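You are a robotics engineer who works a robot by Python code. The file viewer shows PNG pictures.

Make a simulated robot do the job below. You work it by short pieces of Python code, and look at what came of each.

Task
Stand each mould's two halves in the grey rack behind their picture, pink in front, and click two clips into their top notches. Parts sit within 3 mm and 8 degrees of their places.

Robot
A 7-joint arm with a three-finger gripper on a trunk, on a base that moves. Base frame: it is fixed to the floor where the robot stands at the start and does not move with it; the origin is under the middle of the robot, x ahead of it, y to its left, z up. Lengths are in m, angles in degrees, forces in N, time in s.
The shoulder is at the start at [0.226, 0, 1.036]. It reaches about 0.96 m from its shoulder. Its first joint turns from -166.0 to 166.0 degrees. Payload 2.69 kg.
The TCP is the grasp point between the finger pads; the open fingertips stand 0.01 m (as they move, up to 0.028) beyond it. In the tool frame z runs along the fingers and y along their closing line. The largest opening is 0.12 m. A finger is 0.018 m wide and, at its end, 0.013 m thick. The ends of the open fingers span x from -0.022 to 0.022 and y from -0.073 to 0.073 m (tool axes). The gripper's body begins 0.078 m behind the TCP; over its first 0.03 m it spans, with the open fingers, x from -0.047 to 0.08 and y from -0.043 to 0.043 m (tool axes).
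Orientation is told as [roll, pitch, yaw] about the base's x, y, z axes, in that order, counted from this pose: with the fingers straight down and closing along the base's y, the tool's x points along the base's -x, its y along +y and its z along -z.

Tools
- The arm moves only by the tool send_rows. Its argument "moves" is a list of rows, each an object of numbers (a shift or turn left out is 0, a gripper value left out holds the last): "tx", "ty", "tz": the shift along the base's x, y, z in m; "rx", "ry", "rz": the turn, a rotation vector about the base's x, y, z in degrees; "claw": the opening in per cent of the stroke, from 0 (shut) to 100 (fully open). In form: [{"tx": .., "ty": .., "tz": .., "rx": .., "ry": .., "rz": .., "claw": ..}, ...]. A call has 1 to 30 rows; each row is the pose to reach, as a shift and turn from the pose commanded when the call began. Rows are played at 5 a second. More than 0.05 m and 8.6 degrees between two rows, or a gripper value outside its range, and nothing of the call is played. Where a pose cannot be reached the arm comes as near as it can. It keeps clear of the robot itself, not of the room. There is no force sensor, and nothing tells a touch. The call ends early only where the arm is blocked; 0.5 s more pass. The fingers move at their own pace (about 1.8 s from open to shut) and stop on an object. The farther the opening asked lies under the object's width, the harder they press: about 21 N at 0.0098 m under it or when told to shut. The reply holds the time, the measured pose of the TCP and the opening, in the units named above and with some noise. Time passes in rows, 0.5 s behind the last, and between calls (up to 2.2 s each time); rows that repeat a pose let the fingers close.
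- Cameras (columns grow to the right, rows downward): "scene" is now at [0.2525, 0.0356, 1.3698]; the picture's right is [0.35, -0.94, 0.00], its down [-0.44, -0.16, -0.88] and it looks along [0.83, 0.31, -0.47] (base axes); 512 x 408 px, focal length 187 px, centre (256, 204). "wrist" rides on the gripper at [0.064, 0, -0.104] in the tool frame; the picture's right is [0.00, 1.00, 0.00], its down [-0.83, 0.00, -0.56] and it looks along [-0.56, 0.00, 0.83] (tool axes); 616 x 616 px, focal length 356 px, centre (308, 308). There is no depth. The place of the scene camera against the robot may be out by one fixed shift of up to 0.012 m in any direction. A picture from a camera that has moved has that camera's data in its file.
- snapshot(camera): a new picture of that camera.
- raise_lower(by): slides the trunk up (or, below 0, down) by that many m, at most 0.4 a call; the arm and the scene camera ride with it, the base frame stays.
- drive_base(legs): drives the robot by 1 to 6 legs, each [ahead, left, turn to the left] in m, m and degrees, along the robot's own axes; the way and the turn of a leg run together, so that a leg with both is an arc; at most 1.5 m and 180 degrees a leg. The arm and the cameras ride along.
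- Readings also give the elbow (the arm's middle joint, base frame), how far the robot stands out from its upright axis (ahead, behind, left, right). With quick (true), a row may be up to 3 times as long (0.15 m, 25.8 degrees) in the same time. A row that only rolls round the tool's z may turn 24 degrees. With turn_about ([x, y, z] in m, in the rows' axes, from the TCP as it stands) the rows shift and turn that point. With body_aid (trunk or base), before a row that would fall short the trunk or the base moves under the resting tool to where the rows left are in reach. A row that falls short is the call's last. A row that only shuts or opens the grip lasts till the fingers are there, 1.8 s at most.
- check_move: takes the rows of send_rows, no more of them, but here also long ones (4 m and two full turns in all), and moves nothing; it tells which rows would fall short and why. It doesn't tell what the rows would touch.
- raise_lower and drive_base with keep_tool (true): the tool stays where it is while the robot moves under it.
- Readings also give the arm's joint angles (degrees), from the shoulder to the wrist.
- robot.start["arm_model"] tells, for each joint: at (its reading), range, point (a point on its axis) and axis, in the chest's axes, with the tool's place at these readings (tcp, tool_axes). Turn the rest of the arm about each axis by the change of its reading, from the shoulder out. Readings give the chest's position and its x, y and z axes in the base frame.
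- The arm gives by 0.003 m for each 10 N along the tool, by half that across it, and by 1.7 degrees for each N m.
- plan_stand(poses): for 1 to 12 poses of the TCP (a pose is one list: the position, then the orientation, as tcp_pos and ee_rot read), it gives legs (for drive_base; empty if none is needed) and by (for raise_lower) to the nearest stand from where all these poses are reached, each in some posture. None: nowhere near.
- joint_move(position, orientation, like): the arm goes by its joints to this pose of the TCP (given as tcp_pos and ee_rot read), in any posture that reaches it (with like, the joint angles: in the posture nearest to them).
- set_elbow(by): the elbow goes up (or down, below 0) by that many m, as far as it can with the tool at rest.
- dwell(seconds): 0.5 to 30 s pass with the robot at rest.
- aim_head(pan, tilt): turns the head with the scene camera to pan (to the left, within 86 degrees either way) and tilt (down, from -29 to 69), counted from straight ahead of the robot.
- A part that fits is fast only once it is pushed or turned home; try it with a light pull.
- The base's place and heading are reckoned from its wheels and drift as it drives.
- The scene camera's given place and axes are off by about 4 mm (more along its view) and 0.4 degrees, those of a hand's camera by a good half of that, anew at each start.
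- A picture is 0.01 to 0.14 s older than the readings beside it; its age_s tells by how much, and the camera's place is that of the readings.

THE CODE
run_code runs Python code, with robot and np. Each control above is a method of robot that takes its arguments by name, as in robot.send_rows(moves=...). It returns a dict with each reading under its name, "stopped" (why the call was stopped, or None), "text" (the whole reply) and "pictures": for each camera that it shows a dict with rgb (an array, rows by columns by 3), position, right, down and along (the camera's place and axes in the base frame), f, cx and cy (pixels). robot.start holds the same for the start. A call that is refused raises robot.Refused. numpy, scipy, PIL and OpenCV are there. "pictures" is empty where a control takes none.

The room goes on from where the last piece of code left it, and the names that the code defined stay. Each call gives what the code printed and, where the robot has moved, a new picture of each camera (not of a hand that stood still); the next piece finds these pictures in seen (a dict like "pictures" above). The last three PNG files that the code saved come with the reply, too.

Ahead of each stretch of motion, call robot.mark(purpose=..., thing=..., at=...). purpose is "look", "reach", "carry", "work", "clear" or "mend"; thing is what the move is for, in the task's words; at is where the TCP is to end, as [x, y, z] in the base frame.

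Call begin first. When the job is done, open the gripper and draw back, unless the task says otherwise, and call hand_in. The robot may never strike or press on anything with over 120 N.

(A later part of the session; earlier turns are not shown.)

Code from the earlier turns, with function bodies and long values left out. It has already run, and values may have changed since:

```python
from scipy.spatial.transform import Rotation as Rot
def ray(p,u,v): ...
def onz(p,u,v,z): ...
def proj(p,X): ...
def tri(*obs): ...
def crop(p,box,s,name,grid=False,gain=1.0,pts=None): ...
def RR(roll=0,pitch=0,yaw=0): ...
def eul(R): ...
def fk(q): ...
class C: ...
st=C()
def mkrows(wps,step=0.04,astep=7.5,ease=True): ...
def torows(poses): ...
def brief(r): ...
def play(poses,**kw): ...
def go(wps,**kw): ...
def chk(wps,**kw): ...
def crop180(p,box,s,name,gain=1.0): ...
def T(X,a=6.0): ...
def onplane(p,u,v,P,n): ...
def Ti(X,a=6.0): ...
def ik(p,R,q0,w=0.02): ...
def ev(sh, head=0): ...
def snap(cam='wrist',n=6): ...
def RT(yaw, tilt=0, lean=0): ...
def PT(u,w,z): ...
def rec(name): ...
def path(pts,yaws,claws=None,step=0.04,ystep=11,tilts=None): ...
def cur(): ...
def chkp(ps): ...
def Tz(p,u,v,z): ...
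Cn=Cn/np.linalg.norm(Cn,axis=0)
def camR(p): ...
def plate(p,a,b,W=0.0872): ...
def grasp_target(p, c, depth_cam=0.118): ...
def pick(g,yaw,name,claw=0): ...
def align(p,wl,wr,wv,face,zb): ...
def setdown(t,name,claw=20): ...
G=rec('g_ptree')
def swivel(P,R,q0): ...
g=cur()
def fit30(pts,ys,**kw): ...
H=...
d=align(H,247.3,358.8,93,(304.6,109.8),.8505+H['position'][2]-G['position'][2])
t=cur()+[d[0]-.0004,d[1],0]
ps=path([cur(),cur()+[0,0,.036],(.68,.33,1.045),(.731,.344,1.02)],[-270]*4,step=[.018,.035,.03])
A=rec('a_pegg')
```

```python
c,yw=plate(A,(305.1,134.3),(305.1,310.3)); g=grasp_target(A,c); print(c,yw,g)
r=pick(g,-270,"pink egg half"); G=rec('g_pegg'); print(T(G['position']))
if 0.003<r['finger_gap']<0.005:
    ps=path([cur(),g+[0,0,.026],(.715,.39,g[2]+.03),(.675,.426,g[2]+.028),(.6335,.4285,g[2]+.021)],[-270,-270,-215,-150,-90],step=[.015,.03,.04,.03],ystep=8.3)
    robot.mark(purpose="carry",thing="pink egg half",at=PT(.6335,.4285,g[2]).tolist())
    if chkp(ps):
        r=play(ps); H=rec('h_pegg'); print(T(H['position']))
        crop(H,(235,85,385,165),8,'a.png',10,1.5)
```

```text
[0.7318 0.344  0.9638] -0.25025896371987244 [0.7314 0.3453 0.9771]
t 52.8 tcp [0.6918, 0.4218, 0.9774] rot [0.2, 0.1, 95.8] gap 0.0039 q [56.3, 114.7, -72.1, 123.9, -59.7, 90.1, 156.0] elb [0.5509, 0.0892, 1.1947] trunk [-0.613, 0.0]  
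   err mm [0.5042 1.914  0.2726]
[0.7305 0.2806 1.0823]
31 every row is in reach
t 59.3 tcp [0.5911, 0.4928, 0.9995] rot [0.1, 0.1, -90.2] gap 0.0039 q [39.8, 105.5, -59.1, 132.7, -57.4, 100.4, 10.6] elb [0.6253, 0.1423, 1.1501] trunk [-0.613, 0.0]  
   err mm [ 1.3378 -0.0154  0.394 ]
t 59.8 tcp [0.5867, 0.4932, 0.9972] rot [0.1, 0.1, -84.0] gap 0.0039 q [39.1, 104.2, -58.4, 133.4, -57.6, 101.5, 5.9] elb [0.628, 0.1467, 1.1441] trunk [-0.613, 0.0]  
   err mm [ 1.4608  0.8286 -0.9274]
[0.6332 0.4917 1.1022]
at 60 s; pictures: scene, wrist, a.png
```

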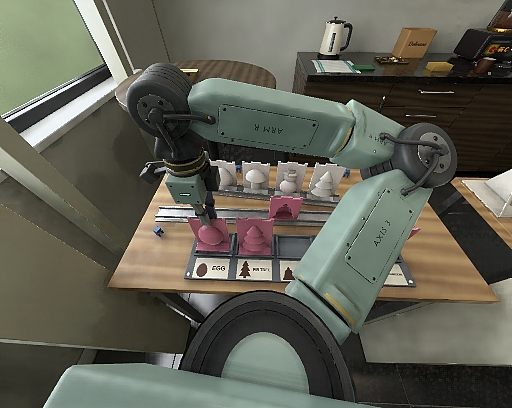

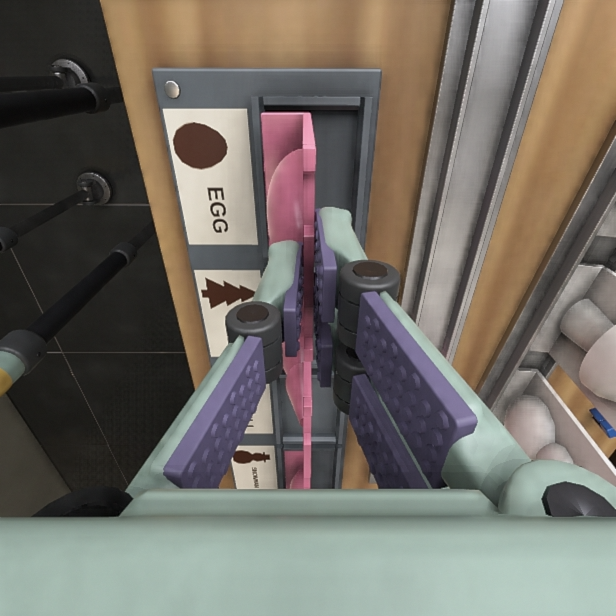

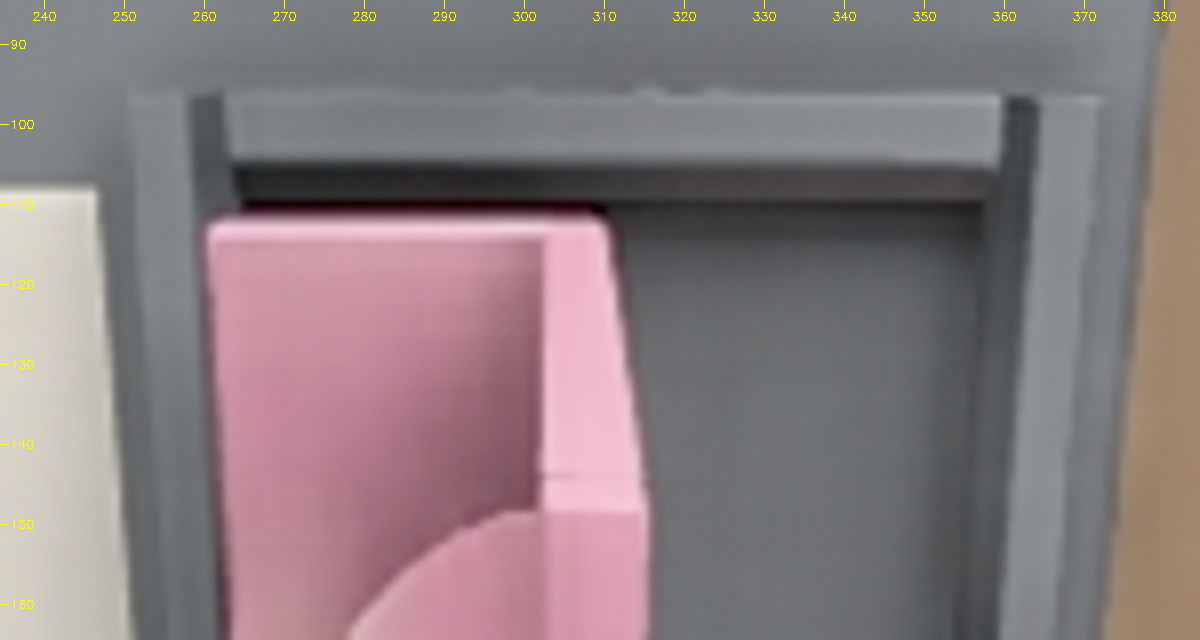

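```python
def path(pts,yaws,claws=None,step=0.04,ystep=8.2,tilts=None):
    from scipy.interpolate import PchipInterpolator as PI
    pts=np.array(pts,float);yaws=np.array(yaws,float);tilts=np.zeros(len(pts)) if tilts is None else np.array(tilts,float)
    st_=np.minimum(np.broadcast_to(step,len(pts)-1),.047)
    d=np.maximum(np.linalg.norm(np.diff(pts,axis=0),axis=1)/st_,np.hypot(np.diff(yaws),np.diff(tilts))/ystep)
    s=np.r_[0,np.cumsum(np.maximum(d,.3))]
    f=PI(s,np.c_[pts,yaws,tilts]); ss=np.linspace(0,s[-1],600);V=f(ss)
    m=np.maximum.reduce([np.linalg.norm(np.diff(V[:,:3],axis=0),axis=1)/.047,np.hypot(np.diff(V[:,3]),np.diff(V[:,4]))/8.3,np.diff(ss)*.95])
    M=np.r_[0,np.cumsum(m)];n=int(np.ceil(M[-1]));ss=np.interp(np.linspace(0,M[-1],n+1),M,ss);V=f(ss)
    out=[]
    for a,v in zip(ss[1:],V[1:]):
        c=st.claw if claws is None else claws[min(len(claws)-1,int(np.searchsorted(s,a-1e-9)))]
        out.append((PT(*v[:3]),RT(v[3],v[4]),c))
    return out
d=align(H,250.7,372.3,96.3,(310.5,111.3),.8505+H['position'][2]-G['position'][2]); print(d)
assert np.abs(d).max()<.004
t=cur()+[d[0]-.0004,d[1],0]; t[2]=cur()[2]-(H['position'][2]-G['position'][2])-.001; print(t)
r=setdown(t,"pink egg half")
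robot.mark(purpose="reach",thing="pink bell half",at=PT(.731,.232,.97).tolist())
ps=path([cur(),cur()+[0,0,.036],(.69,.40,1.035),(.725,.30,1.03),(.731,.232,1.012)],[-90]*5,step=[.018,.035,.04,.03])
r=play(ps); A=rec('a_pbell'); print(T(A['position']))
crop(A,(260,90,360,340),5,'a.png',10,1.2)
```

```text
pocket u 0.6357  outer 71.1 mm, w centre 0.4274; face u 0.6351, plate centre w 0.4292
[ 0.0006 -0.0018]
[0.6337 0.4267 0.9772]
t 61.3 tcp [0.5857, 0.4922, 0.9779] rot [0.1, 0.1, -84.1] gap 0.0242 q [39.5, 102.8, -61.0, 135.6, -60.1, 99.9, 6.3] elb [0.6311, 0.1404, 1.1338] trunk [-0.613, 0.0]  
   err mm [0.06   1.5994 0.6726]
t 63.6 tcp [0.7042, 0.3061, 1.0111] rot [0.0, 0.3, -84.1] gap 0.0242 q [70.3, 107.3, -64.6, 120.3, -61.7, 101.5, -38.9] elb [0.4864, 0.0274, 1.1591] trunk [-0.613, 0.0]  
   err mm [ 1.4551 -1.0394 -0.9   ]
[0.7304 0.2924 1.116 ]
at 64 s; pictures: scene, wrist, a.png
```

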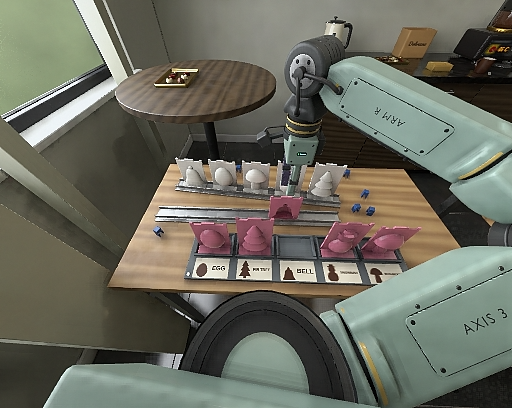

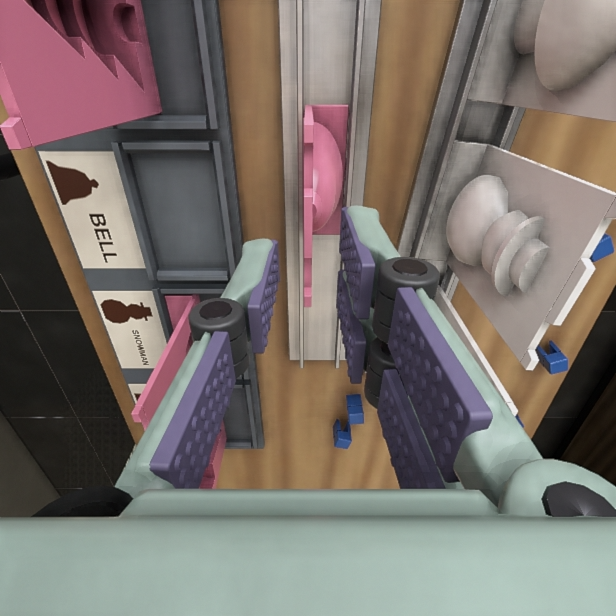

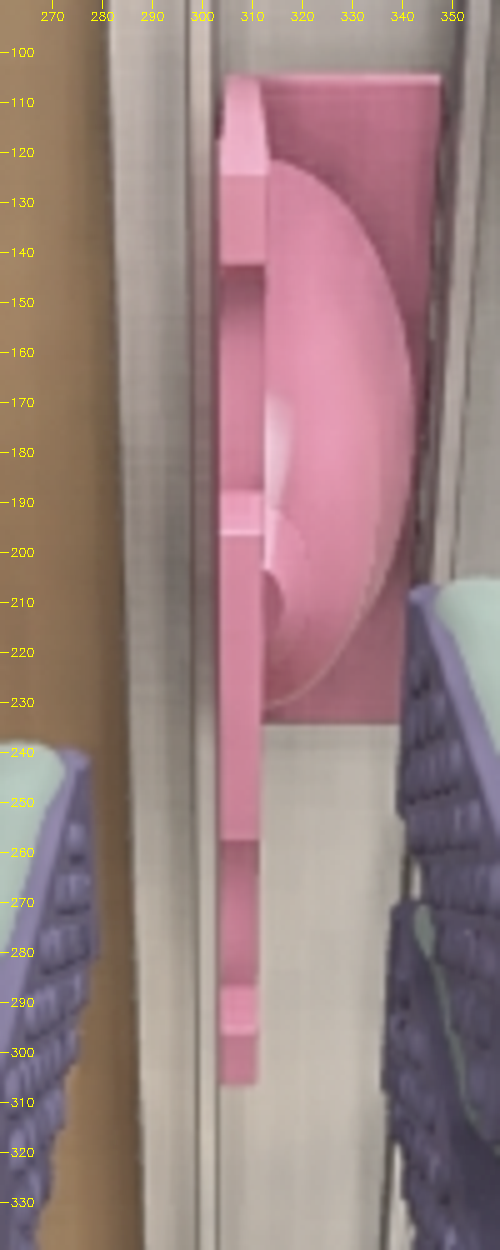

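```python
c,yw=plate(A,(308.3,124.5),(307.2,306.5)); g=grasp_target(A,c); print(c,yw,g)
r=pick(g,-90,"pink bell half"); G=rec('g_pbell'); print(T(G['position']))
if 0.003<r['finger_gap']<0.005:
    ps=path([cur(),g+[0,0,.026],(.72,.22,g[2]+.03),(.685,.206,g[2]+.028),(.6338,.2035,g[2]+.021)],[-90,-90,-145,-215,-270],step=[.015,.03,.04,.03])
    robot.mark(purpose="carry",thing="pink bell half",at=PT(.6338,.2035,g[2]).tolist())
    chkp(ps)
    r=play(ps); H=rec('h_pbell'); print(T(H['position']))
    crop(H,(235,85,385,165),8,'a.png',10,1.5)
```

```text
[0.7304 0.2316 0.9566] -0.1336458659158808 [0.7308 0.2352 0.9706]
t 65.2 tcp [0.7008, 0.3108, 0.9722] rot [0.0, 0.1, -84.1] gap 0.0041 q [70.2, 104.7, -68.9, 124.3, -65.8, 98.2, -37.1] elb [0.4932, 0.0281, 1.1421] trunk [-0.613, 0.0]  
   err mm [-1.4543  0.4775  1.6456]
[0.73   0.2978 1.0763]
25 would fall short: row 25 (row 25: joint 6, 7 at its end (1 is at the shoulder); short by 0.002 m and 37.0 degrees; another posture of the arm reaches the last pose; with body_aid the robot looks for a place from which the rows are in reach)
t 70.7 tcp [0.6084, 0.2695, 0.9934] rot [-0.1, 0.2, 95.8] gap 0.0041 q [91.7, 111.0, -59.5, 136.0, -53.9, 94.1, 135.8] elb [0.3641, 0.0094, 1.1834] trunk [-0.613, 0.0]  
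   err mm [-0.6564  0.8647  1.8456]
[0.6321 0.1401 1.0954]
at 71 s; pictures: scene, wrist, a.png
```

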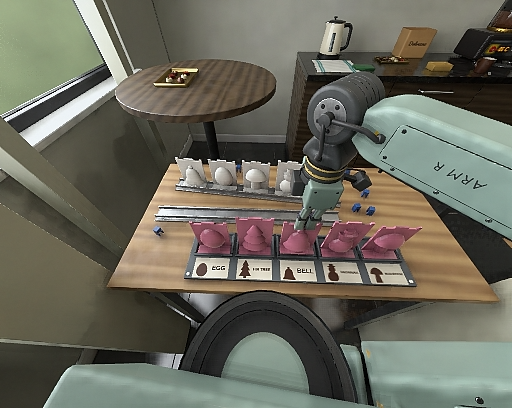

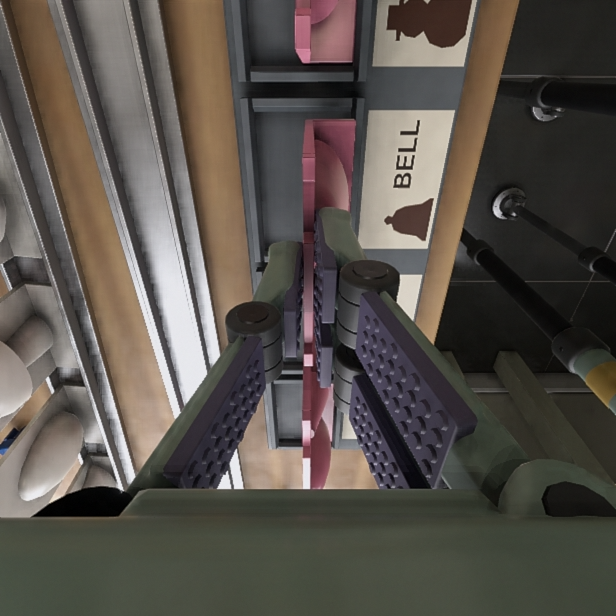

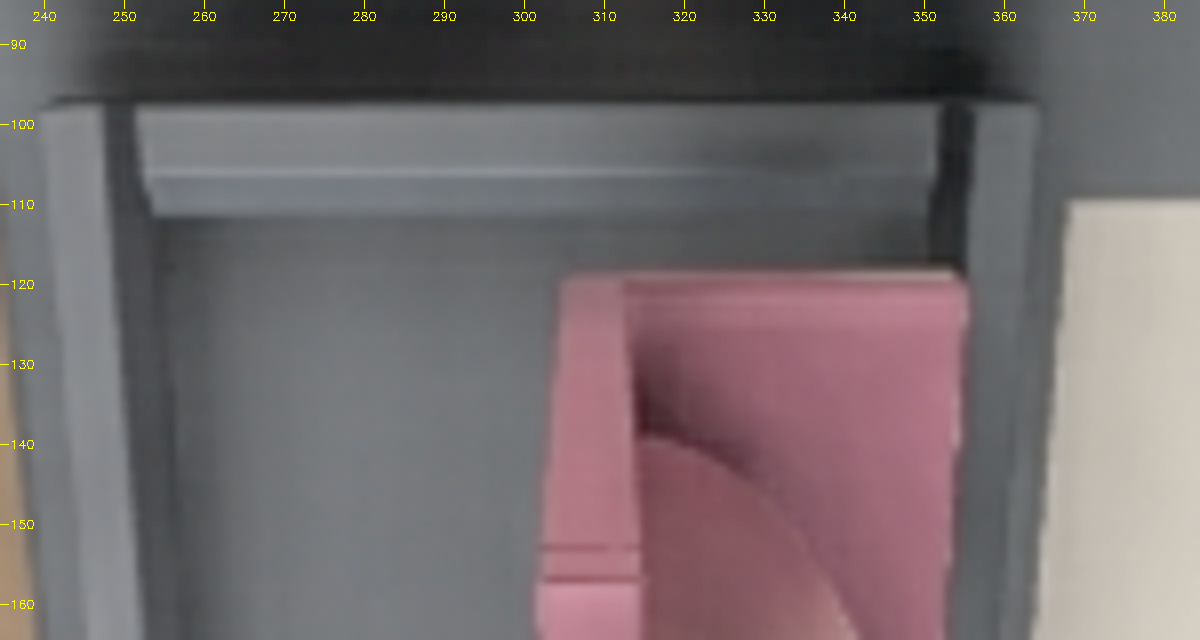

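```python
d=align(H,239.7,364,97.5,(304.5,118.5),.8505+H['position'][2]-G['position'][2]); print(d)
assert np.abs(d).max()<.004
t=cur()+[d[0]-.0004,d[1],0]; t[2]=cur()[2]-(H['position'][2]-G['position'][2])-.001; print(t)
r=setdown(t,"pink bell half")
robot.mark(purpose="reach",thing="white egg half",at=PT(.876,.43,.977).tolist())
ps=path([cur(),cur()+[0,0,.036],(.70,.23,1.025),(.80,.37,1.03),(.875,.431,1.018)],[-270,-270,-271,-273,-275.5],step=[.018,.035,.04,.035])
chkp(ps)
r=play(ps); A=rec('a_wegg'); print(T(A['position']))
crop(A,(260,90,360,340),5,'a.png',10,.8)
```

```text
pocket u 0.6358  outer 70.8 mm, w centre 0.2048; face u 0.6343, plate centre w 0.2059
[ 0.0016 -0.001 ]
[0.635  0.2025 0.9715]
t 72.1 tcp [0.61, 0.2674, 0.9729] rot [0.0, 0.1, 95.9] gap 0.024 q [91.5, 110.2, -62.5, 137.6, -56.5, 92.2, 135.9] elb [0.3689, 0.0034, 1.1736] trunk [-0.613, 0.0]  
   err mm [-0.3113 -0.3545  1.4456]
11 every row is in reach
t 74.9 tcp [0.8241, 0.5212, 1.02] rot [0.1, 0.4, 90.8] gap 0.024 q [28.7, 116.6, -83.5, 89.6, -63.4, 96.3, 153.4] elb [0.6418, 0.2129, 1.1974] trunk [-0.613, 0.0]  
   err mm [-1.0549  1.0987  2.    ]
[0.8673 0.3683 1.1229]
at 75 s; pictures: scene, wrist, a.png
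```

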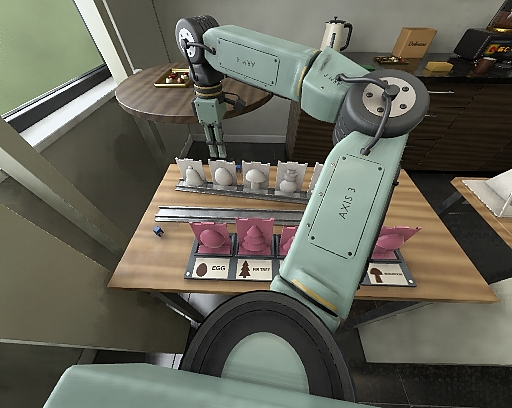

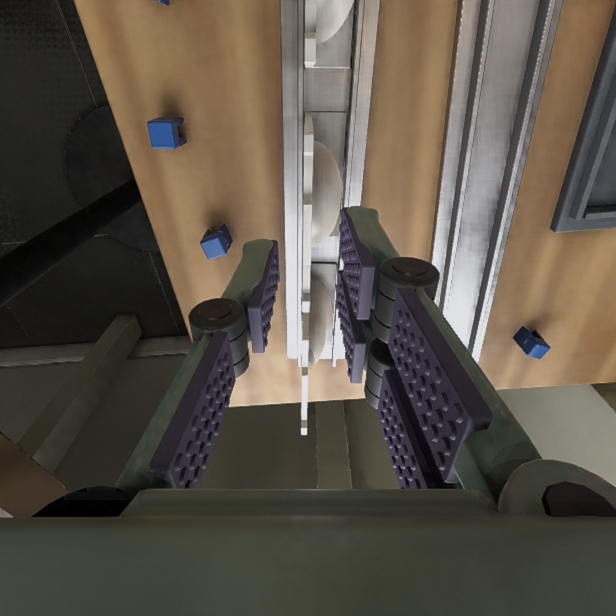

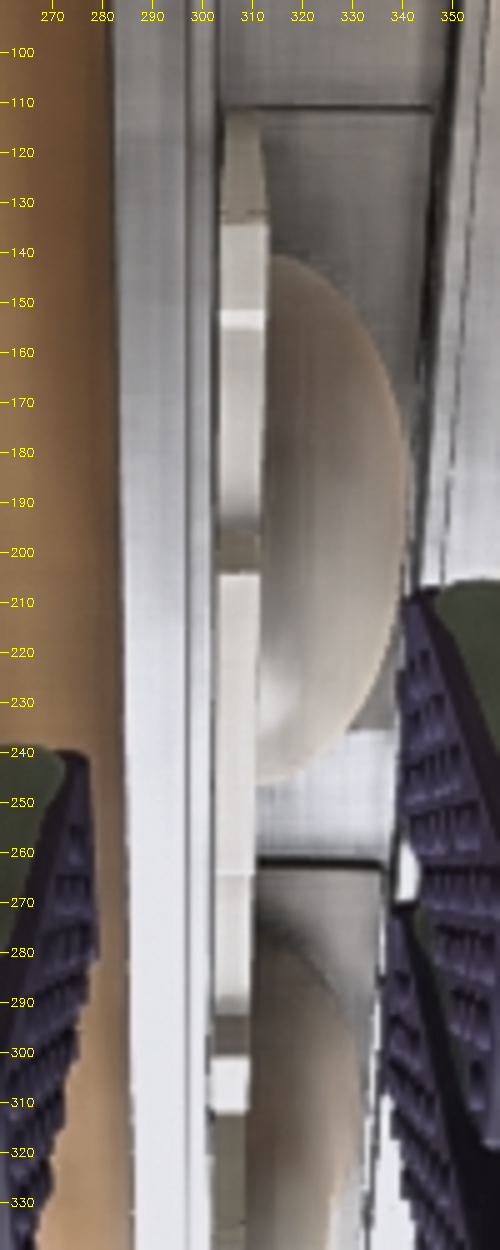

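```python
c,yw=plate(A,(308.3,134.3),(305.6,311.8)); g=grasp_target(A,c); print(c,yw,g)
yg=-270+yw-.25
r=pick(g,yg,"white egg half"); G=rec('g_wegg'); print(T(G['position']))
PK=dict(mush=(.6333,-.0207,.9702),snow=(.6338,.091,.9824),bell=(.635,.2030,.9566),tree=(.6342,.316,.988),egg=(.6337,.427,.9638))
def tiltpose(nm,zs,th,du=0,dz=0):
    u,w,_=PK[nm]; piv=u+.002+.0004+.0283; Hz=zs-.8505; a=np.radians(th)
    return np.array([piv-.026*np.cos(a)+Hz*np.sin(a)+du,w,.8505+.026*np.sin(a)+Hz*np.cos(a)+dz])
def heldpts(g,yaw,top):
    # white half corners in tool frame; foot points to -u in the rail
    R=RT(yaw);P=PT(*g);a=np.radians(((yaw+90+90)%180)-90);e=np.array([np.cos(a),np.sin(a),0]);f=np.array([-np.sin(a),np.cos(a),0])
    pts=[g*[1,1,0]+e*x+f*y+[0,0,z] for x,z in[(.002,.8505),(-.026,.8505),(-.026,top-.04),(.002,top),(-.002,top)] for y in np.linspace(-.044,.044,5)]
    return np.array([R.T@(Ti(q)-P) for q in pts])
def clear(ps,hp,whites=(),skip=3):
    m1=m2=m3=9
    for i,(p,R,c) in enumerate(ps):
        X=np.array([T(p+R@q) for q in hp])
        m1=min(m1,X[:,0].min()-.6365)
        if i>=skip: m2=min(m2,X[:,2].min()-.861)
        for w in whites:
            uc=.875+(w-.431)*.094
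            dx=np.maximum(np.maximum(uc-.028-X[:,0],X[:,0]-uc-.003),0);dy=np.maximum(abs(X[:,1]-w)-.045,0); m3=min(m3,np.hypot(dx,dy).min())
    print('rows',len(ps),'clear of pink %.1f, over walls %.1f, of whites %.1f mm'%(m1*1e3,m2*1e3,m3*1e3)); return min(m1,m2,m3)>.003
hp=heldpts(g,yg,c[2]); th=10.5
hov=tiltpose('egg',g[2],th,.006,.018); print(hov)
ps=path([g,g+[0,0,.026],(.81,.43,g[2]+.03),(.745,.428,g[2]+.028),hov],[yg,yg,-210,-125,-90],tilts=[0,0,0,3,th],step=[.015,.03,.04,.022])
clear(ps,hp,[.095,.207,.319,.543]); chkp(ps)
```

```text
[0.8735 0.4323 0.9632] -5.986992284225337 [0.8752 0.4313 0.9763]
t 76.6 tcp [0.8247, 0.5199, 0.9783] rot [0.0, 0.3, 89.9] gap 0.0041 q [29.3, 113.3, -85.6, 93.2, -66.6, 93.0, 155.7] elb [0.6452, 0.2076, 1.1812] trunk [-0.613, 0.0]  
   err mm [-0.6067 -0.5222  2.0091]
[0.8682 0.367  1.082 ]
[0.6678 0.427  0.9969]
rows 26 clear of pink 6.4, over walls 7.5, of whites 15.6 mm
26 would fall short: row 26 (row 26: joint 2, 7 at its end (1 is at the shoulder); short by 0.011 m and 175.0 degrees; another posture of the arm reaches the last pose; with body_aid the robot looks for a place from which the rows are in reach)
at 77 s; pictures: scene, wrist
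```

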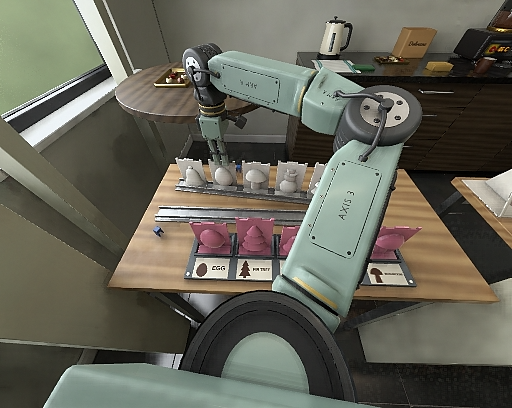

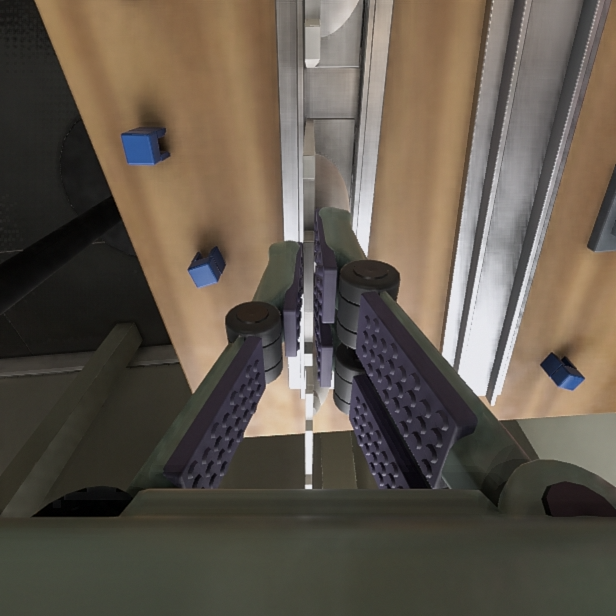

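```python
def torows(poses):
    rows=[];prev=np.zeros(3)
    for p,R,c in poses:
        d=p-st.p;rv=Rot.from_matrix(R@st.R.T).as_rotvec(degrees=True);n=np.linalg.norm(rv)
        if n>90:
            alt=rv*(1-360/n)
            if np.linalg.norm(alt-prev)<np.linalg.norm(rv-prev): rv=alt
        prev=rv
        rows.append(dict(tx=float(d[0]),ty=float(d[1]),tz=float(d[2]),rx=float(rv[0]),ry=float(rv[1]),rz=float(rv[2]),claw=float(c)))
    return rows
print([(round(x['rx']),round(x['ry']),round(x['rz'])) for x in torows(ps)[-5:]])
ok=chkp(ps); print(robot.check_move(moves=torows(ps[:-1]))['text'])
swivel(PT(*hov),RT(-90,th),np.array([40,105,-58,130,-57,100,5.]))
```

```text
[(4, 1, 155), (6, 2, 163), (9, 2, 170), (13, 2, 178), (17, 1, 185)]
26 every row is in reach
every row is in reach
[ 33.  95. -60. 123. -57. 111.   3.] 0.0
[ 36. 100. -63. 123. -55. 107.  -0.] 0.0
[ 38. 105. -66. 123. -53. 102.  -4.] 0.0
[ 40. 110. -68. 123. -51.  98.  -7.] 0.0
[ 43. 115. -70. 123. -48.  94. -10.] 0.0
[ 45. 120. -72. 123. -45.  90. -14.] 0.0
[ 46. 123. -73. 123. -44.  88. -16.] 0.0
at 77 s; pictures: scene, wrist
```

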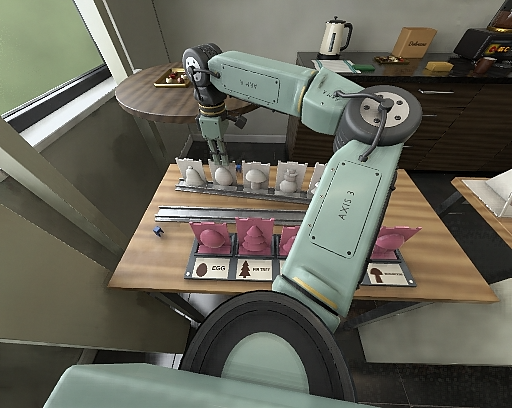

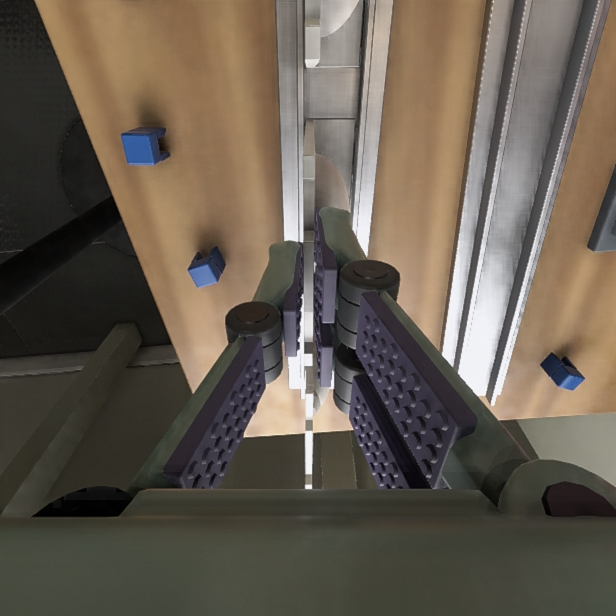

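```python
ps=path([g,g+[0,0,.026],(.81,.43,g[2]+.03),(.745,.428,g[2]+.028),hov+[.014,0,.003],hov],[yg,yg,-210,-130,-90,-90],tilts=[0,0,0,3,th,th],step=[.015,.03,.04,.03,.008])
robot.mark(purpose="carry",thing="white egg half",at=PT(*tiltpose('egg',g[2],th)).tolist())
if clear(ps,hp,[.095,.207,.319,.543]) and chkp(ps):
    r=play(ps); H=rec('h_wegg'); print(T(H['position']))
    crop(H,(215,85,385,265),7,'a.png',10,1.3)
```

```text
rows 28 clear of pink 6.4, over walls 7.5, of whites 15.6 mm
28 every row is in reach
t 82.7 tcp [0.6187, 0.4954, 0.9987] rot [-10.6, 0.1, -84.4] gap 0.0041 q [38.1, 104.6, -65.6, 122.6, -53.3, 102.4, -2.9] elb [0.6322, 0.1502, 1.1403] trunk [-0.613, 0.0]  
   err mm [-0.7672  0.9393  1.7774]
[0.6858 0.4915 1.1002]
at 83 s; pictures: scene, wrist, a.png
```

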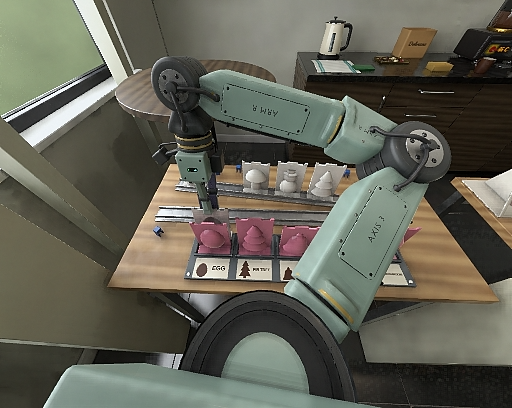

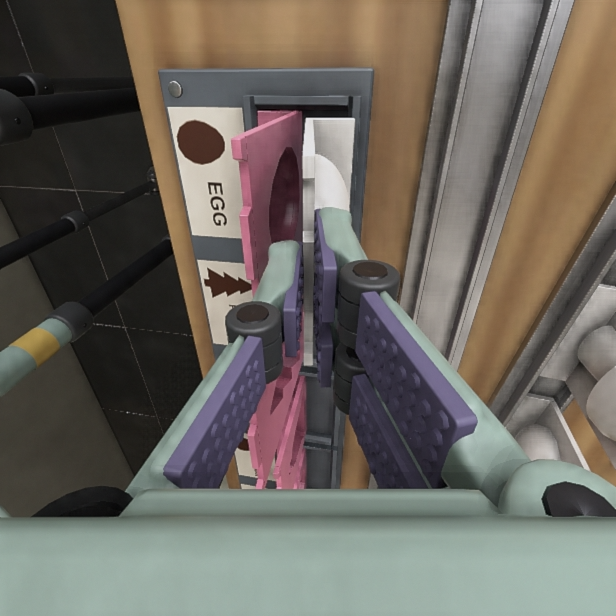

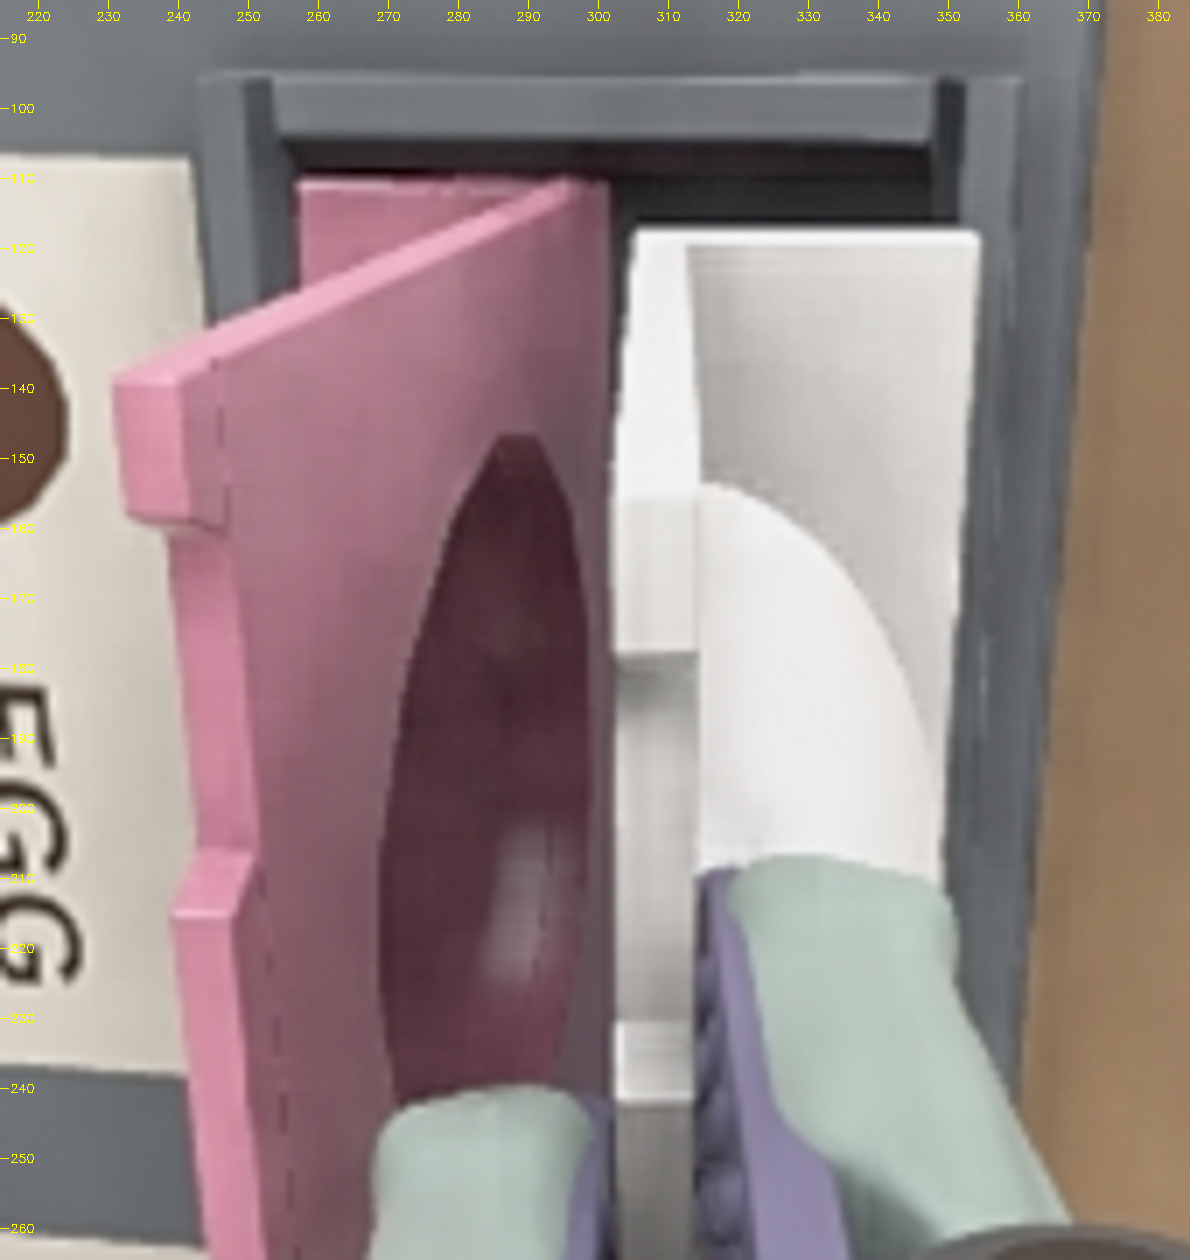

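```python
def heldpt(G,H,u,v,z=.8505):
    X=camR(G).T@(onz(G,u,v,z)-G['position']); return T(H['position']+camR(H)@X)
def alignw(G,H,wl,wr,wv,pb,pt,ztop,wb,wo):
    A,B=Tz(H,wl,wv,.8605),Tz(H,wr,wv,.8605);uc=(A[0]+B[0])/2;wn=(A[1]+B[1])/2
    sg=np.sign(T(H['position'])[1]-T(H['cmd'][0])[1])
    Pb,Pt=Tz(H,*pb,.8505),Tz(H,*pt,ztop);Wb,Wo=heldpt(G,H,*wb),heldpt(G,H,*wo)
    print('pocket u %.4f (outer %.1f) plate edge should be w %.4f'%(uc,abs(A[0]-B[0])*1e3,wn-sg*.0087),'\npink bottom',Pb,'top',Pt,'\nwhite bottom',Wb,'outer',Wo)
    d=np.array([uc+.0280-Wo[0],((wn-sg*.0087)+Pb[1])/2-Wb[1],.8505-Wo[2]]); print('shift',d,'gap to pink mm',(Wb[0]+d[0]-Pb[0])*1e3); return d
d=alignw(G,H,242.7,360.3,95.3,(301.7,110.3),(240.2,139.2),.9638,(305.2,117.2),(354.2,117.5))
```

```text
pocket u 0.6359 (outer 71.0) plate edge should be w 0.4708 
pink bottom [0.6348 0.4709 0.8505] top [0.6347 0.4706 0.9638] 
white bottom [0.6414 0.4693 0.8731] outer [0.6692 0.469  0.8678]
shift [-0.0053  0.0015 -0.0173] gap to pink mm 1.3113519901271076
at 83 s; pictures: none, as the robot has not moved
```

```python
def seatw(d,name):
    c0=cur();t=c0+d+[0,0,-.0005]
    robot.mark(purpose="carry",thing=name,at=PT(*t).tolist())
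    return go([(PT(t[0],t[1],c0[2]-.004),None,None,.008),(PT(t[0],t[1],t[2]+.004),None,None,.006),(PT(*t),None,None,.002)])
r=seatw(d,"white egg half"); H2=rec('s_wegg'); print(T(H2['position']))
crop(H2,(215,85,385,265),7,'a.png',10,1.3)
```

```text
t 83.8 tcp [0.6135, 0.4961, 0.9826] rot [-10.7, 0.2, -84.3] gap 0.0041 q [38.4, 103.4, -67.0, 124.7, -54.7, 100.8, -2.2] elb [0.6351, 0.1473, 1.1327] trunk [-0.613, 0.0]  
   err mm [-0.5206  0.6586  3.5202]
[0.682  0.4917 1.0846]
at 84 s; pictures: scene, wrist, a.png
```

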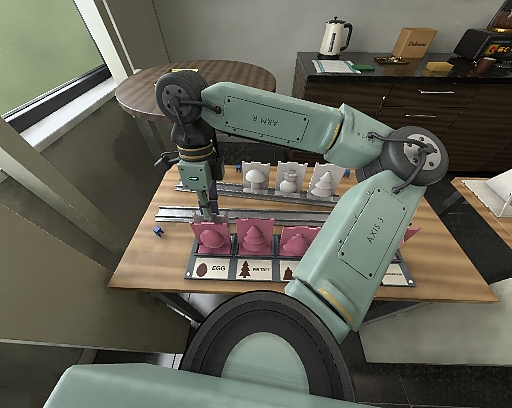

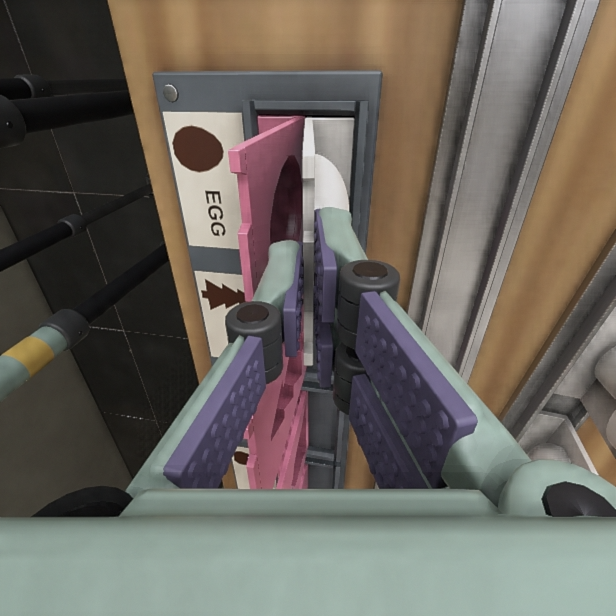

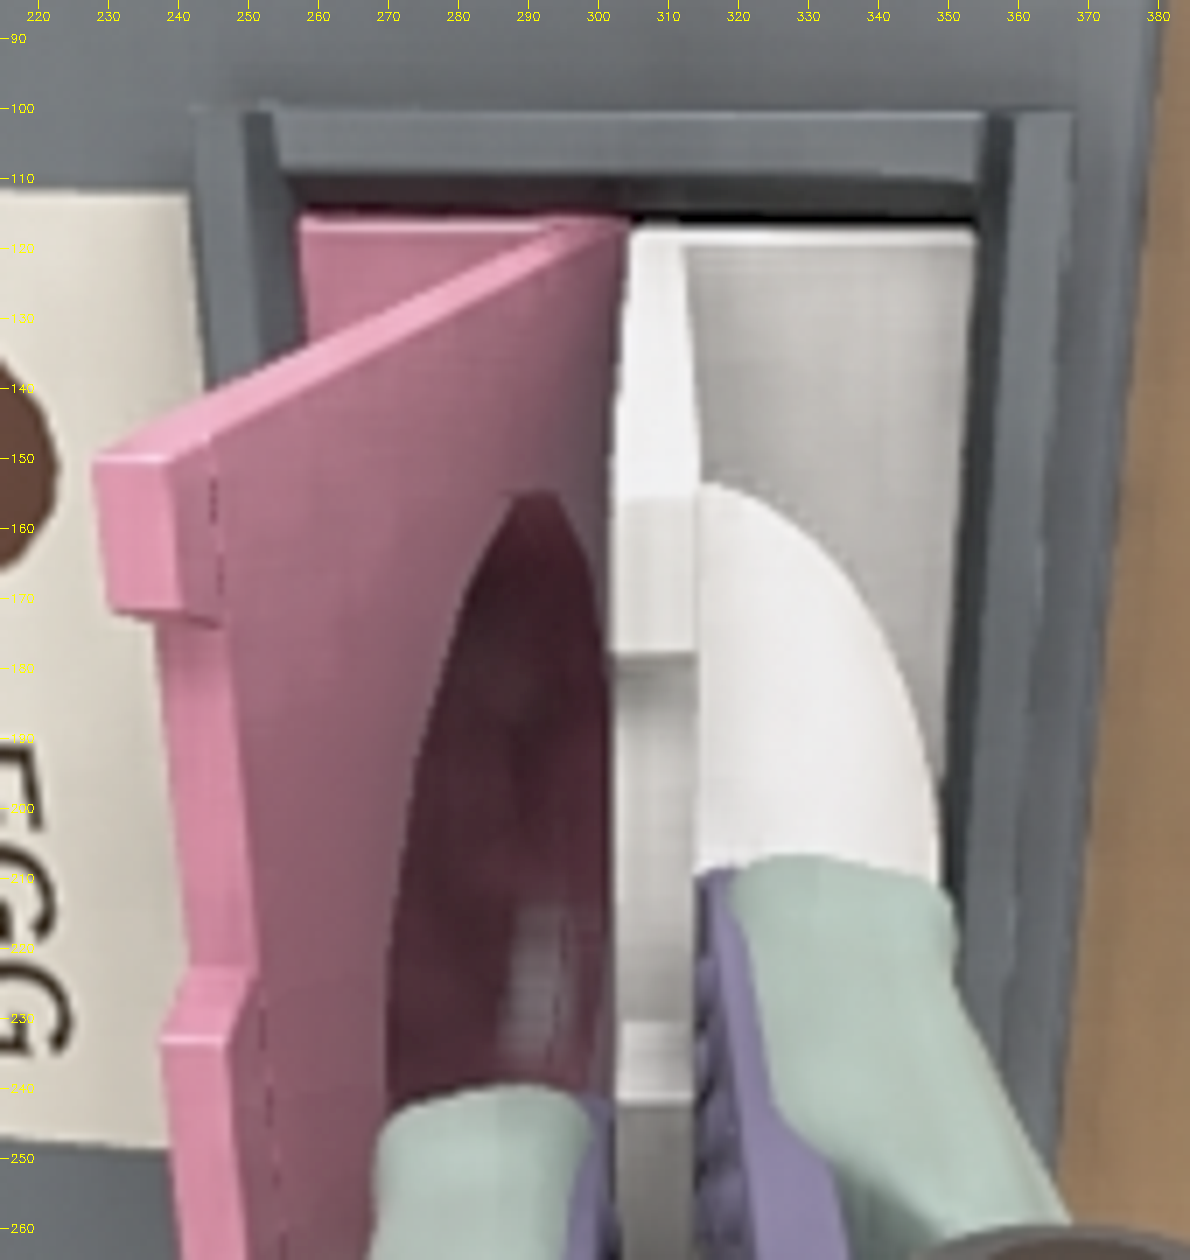

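```python
d=alignw(G,H2,242.3,367.7,100.5,(304.5,115.5),(238,149.7),.9638,(304.7,117),(353.7,117.3))
tip=T(H2['position']+camR(H2)@(Cn.T@np.array([.009-.064,-.015,.0275+.104]))); print('inner fingertip back',tip)
print(np.linalg.norm(onz(H2,242.3,100.5,.8605)-onz(H2,367.7,100.5,.8605)))
```

```text
pocket u 0.6373 (outer 71.0) plate edge should be w 0.4702 
pink bottom [0.636  0.4706 0.8505] top [0.6358 0.4704 0.9638] 
white bottom [0.6375 0.4705 0.8574] outer [0.6653 0.4703 0.8522]
shift [ 0.     -0.0001 -0.0017] gap to pink mm 1.512529289389053
inner fingertip back [0.643  0.4379 0.9576]
0.07103714791387769
at 84 s; pictures: none, as the robot has not moved
```

```python
def release(name,yaw,th):
    c0=cur()
    robot.mark(purpose="clear",thing=name,at=PT(c0[0]-.002,c0[1],c0[2]+.04).tolist())
    return go([(None,None,8),(PT(c0[0]-.001,c0[1],c0[2]+.010),None,None,.005),(PT(c0[0]-.004,c0[1],c0[2]+.022),None,None,.004),(PT(c0[0]-.002,c0[1],c0[2]+.045),None,None,.012)])
r=release("white egg half",-90,th); H3=rec('r_wegg')
crop(H3,(215,75,385,315),5,'a.png',10,1.3)
```

```text
t 86.2 tcp [0.6119, 0.4961, 1.0244] rot [-10.6, 0.2, -83.8] gap 0.0101 q [38.0, 106.4, -62.3, 121.1, -49.9, 104.1, -2.5] elb [0.6313, 0.1533, 1.1534] trunk [-0.613, 0.0]  
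   err mm [-0.1315  0.8676  0.3202]
at 86 s; pictures: scene, wrist, a.png
```

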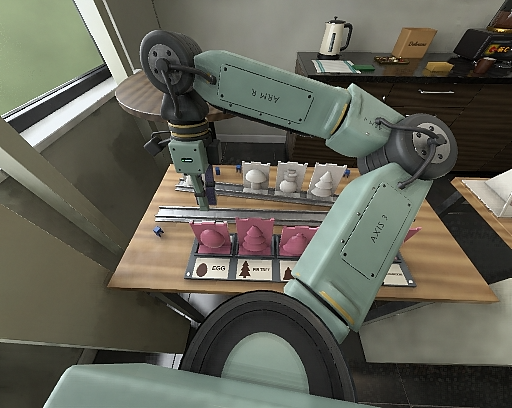

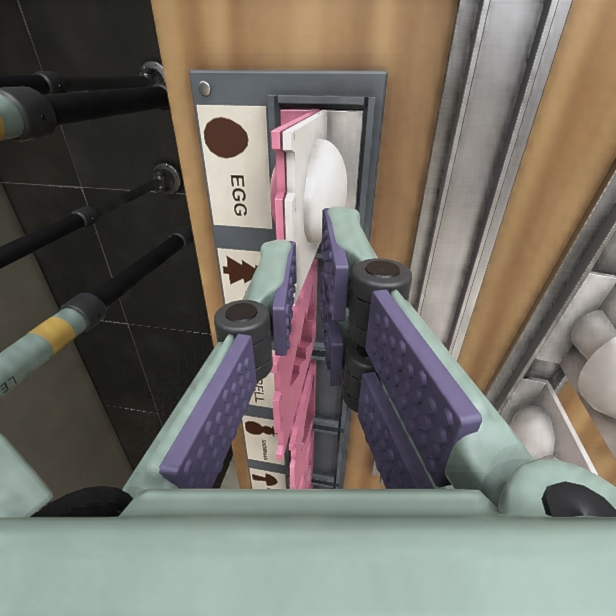

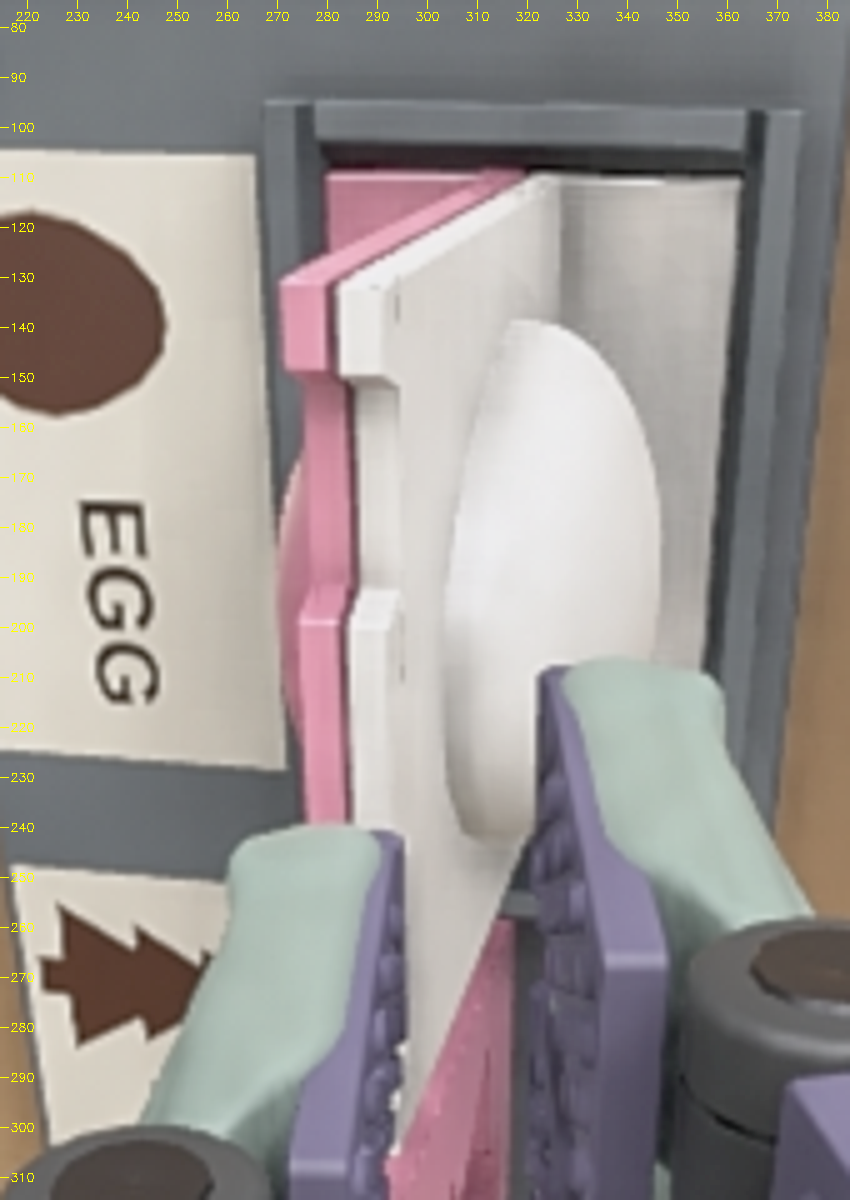

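```python
robot.mark(purpose="reach",thing="white bell half",at=PT(.886,.544,.97).tolist())
ps=path([cur(),(.78,.49,1.03),(.8865,.545,1.012)],[-90,-93,-96],tilts=[th,4,0],claws=[20]*3,step=[.04,.035])
r=play(ps); A=rec('a_wbell'); print(T(A['position']))
crop(A,(260,90,360,340),5,'a.png',10,.7)
```

```text
t 88.1 tcp [0.8272, 0.6355, 1.0117] rot [-0.4, -0.3, -89.9] gap 0.0241 q [9.2, 109.2, -81.4, 76.4, -72.6, 102.8, -19.4] elb [0.685, 0.3193, 1.1604] trunk [-0.613, 0.0]  
   err mm [ 2.5244  0.8211 -0.3   ]
[0.8955 0.6092 1.1154]
at 88 s; pictures: scene, wrist, a.png
```

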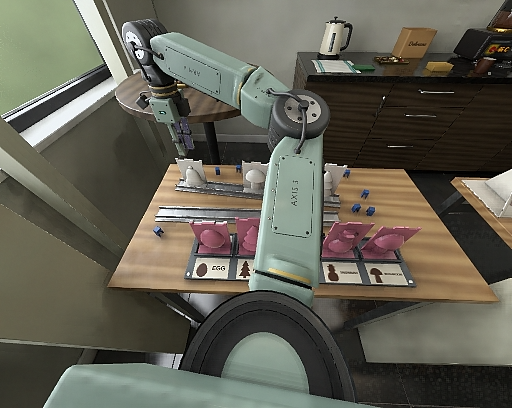

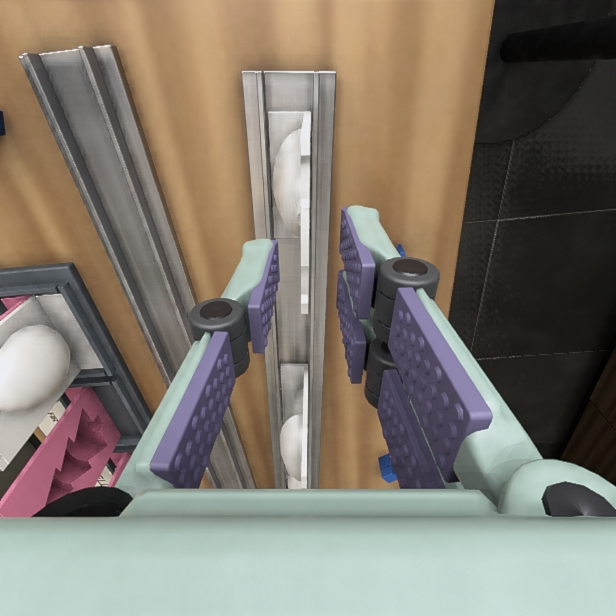

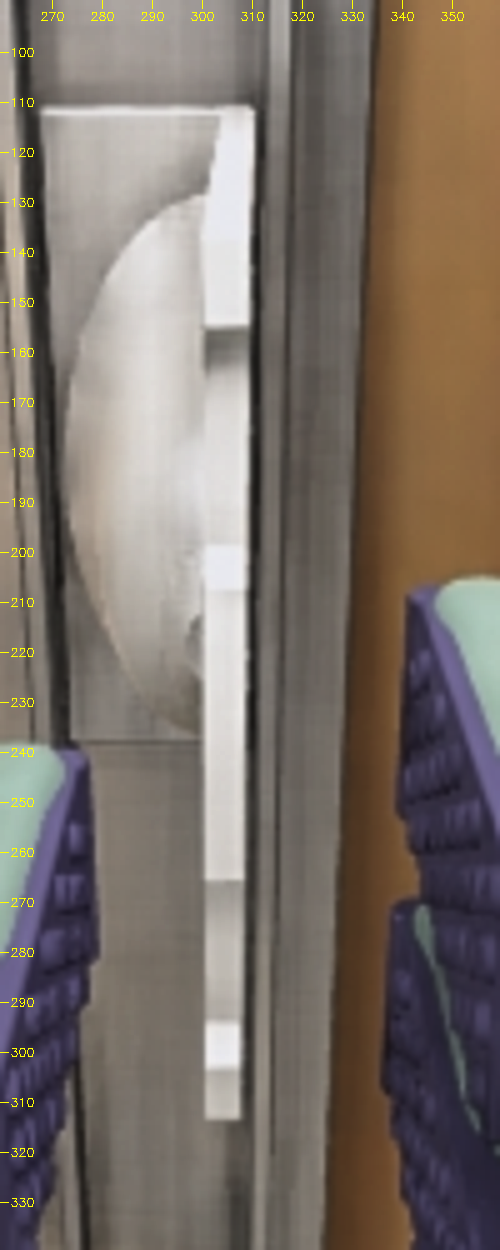

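```python
def clear(ps,hp,whites=(),done=(),skip=3):
    m1=m2=m3=m4=9
    for i,(p,R,c) in enumerate(ps):
        X=np.array([T(p+R@q) for q in hp])
        m1=min(m1,X[:,0].min()-.6365)
        if i>=skip: m2=min(m2,X[:,2].min()-.861)
        for w in whites:
            uc=.875+(w-.431)*.1
            dx=np.maximum(np.maximum(uc-.030-X[:,0],X[:,0]-uc-.003),0);dy=np.maximum(abs(X[:,1]-w)-.045,0); m3=min(m3,np.hypot(dx,dy).min())
        for n in done:
            dx=np.maximum(X[:,0]-.666,0);dy=np.maximum(abs(X[:,1]-PK[n][1])-.045,0); m4=min(m4,np.hypot(dx,dy).min())
    print('rows',len(ps),'clear of pink %.1f, over walls %.1f, of whites %.1f, of pairs %.1f mm'%(m1*1e3,m2*1e3,m3*1e3,m4*1e3)); return min(m1,m2)>.003 and min(m3,m4)>.01
c,yw=plate(A,(305,137.3),(304.2,313.3)); g=grasp_target(A,c); print(c,yw,g)
g[0]+=.0007; yg=-90+yw-.25
r=pick(g,yg,"white bell half"); G=rec('g_wbell'); print(T(G['position']))
assert .003<r['finger_gap']<.005
hp=heldpts(g,yg,c[2]); th=11
hov=tiltpose('bell',g[2],th,.006,.018); print(hov)
ps=path([g,g+[0,0,.026],(.80,.47,g[2]+.03),(.755,.33,g[2]+.03),(.73,.215,g[2]+.028),hov+[.014,0,.003],hov],[yg,yg,-140,-200,-255,-270,-270],tilts=[0,0,0,0,4,th,th],step=[.015,.03,.04,.04,.03,.008])
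robot.mark(purpose="carry",thing="white bell half",at=PT(*tiltpose('bell',g[2],th)).tolist())
if clear(ps,hp,[.095,.207,.319],['egg']) and chkp(ps):
    r=play(ps); H=rec('h_wbell'); print(T(H['position']))
    crop(H,(225,85,395,175),8,'a.png',10,1.3)
```

```text
[0.886  0.5429 0.9568] -6.165196409053905 [0.8835 0.5423 0.9714]
t 89.7 tcp [0.8235, 0.6331, 0.9716] rot [0.0, -0.1, -90.3] gap 0.004 q [11.4, 106.4, -83.1, 82.0, -74.6, 98.9, -16.8] elb [0.6866, 0.303, 1.1436] trunk [-0.613, 0.0]  
   err mm [0.8783 1.3149 0.1617]
[0.8904 0.6055 1.0761]
[0.6693 0.203  0.9922]
rows 26 clear of pink 7.7, over walls 7.5, of whites 24.9, of pairs 55.4 mm
26 every row is in reach
t 95.3 tcp [0.6441, 0.2716, 0.9921] rot [11.1, 0.1, 96.0] gap 0.004 q [79.3, 112.5, -69.2, 124.3, -52.0, 101.1, 135.3] elb [0.4339, 0.019, 1.1843] trunk [-0.613, 0.0]  
   err mm [-0.2683 -0.244  -0.0774]
[0.6887 0.1383 1.0924]
at 95 s; pictures: scene, wrist, a.png
```

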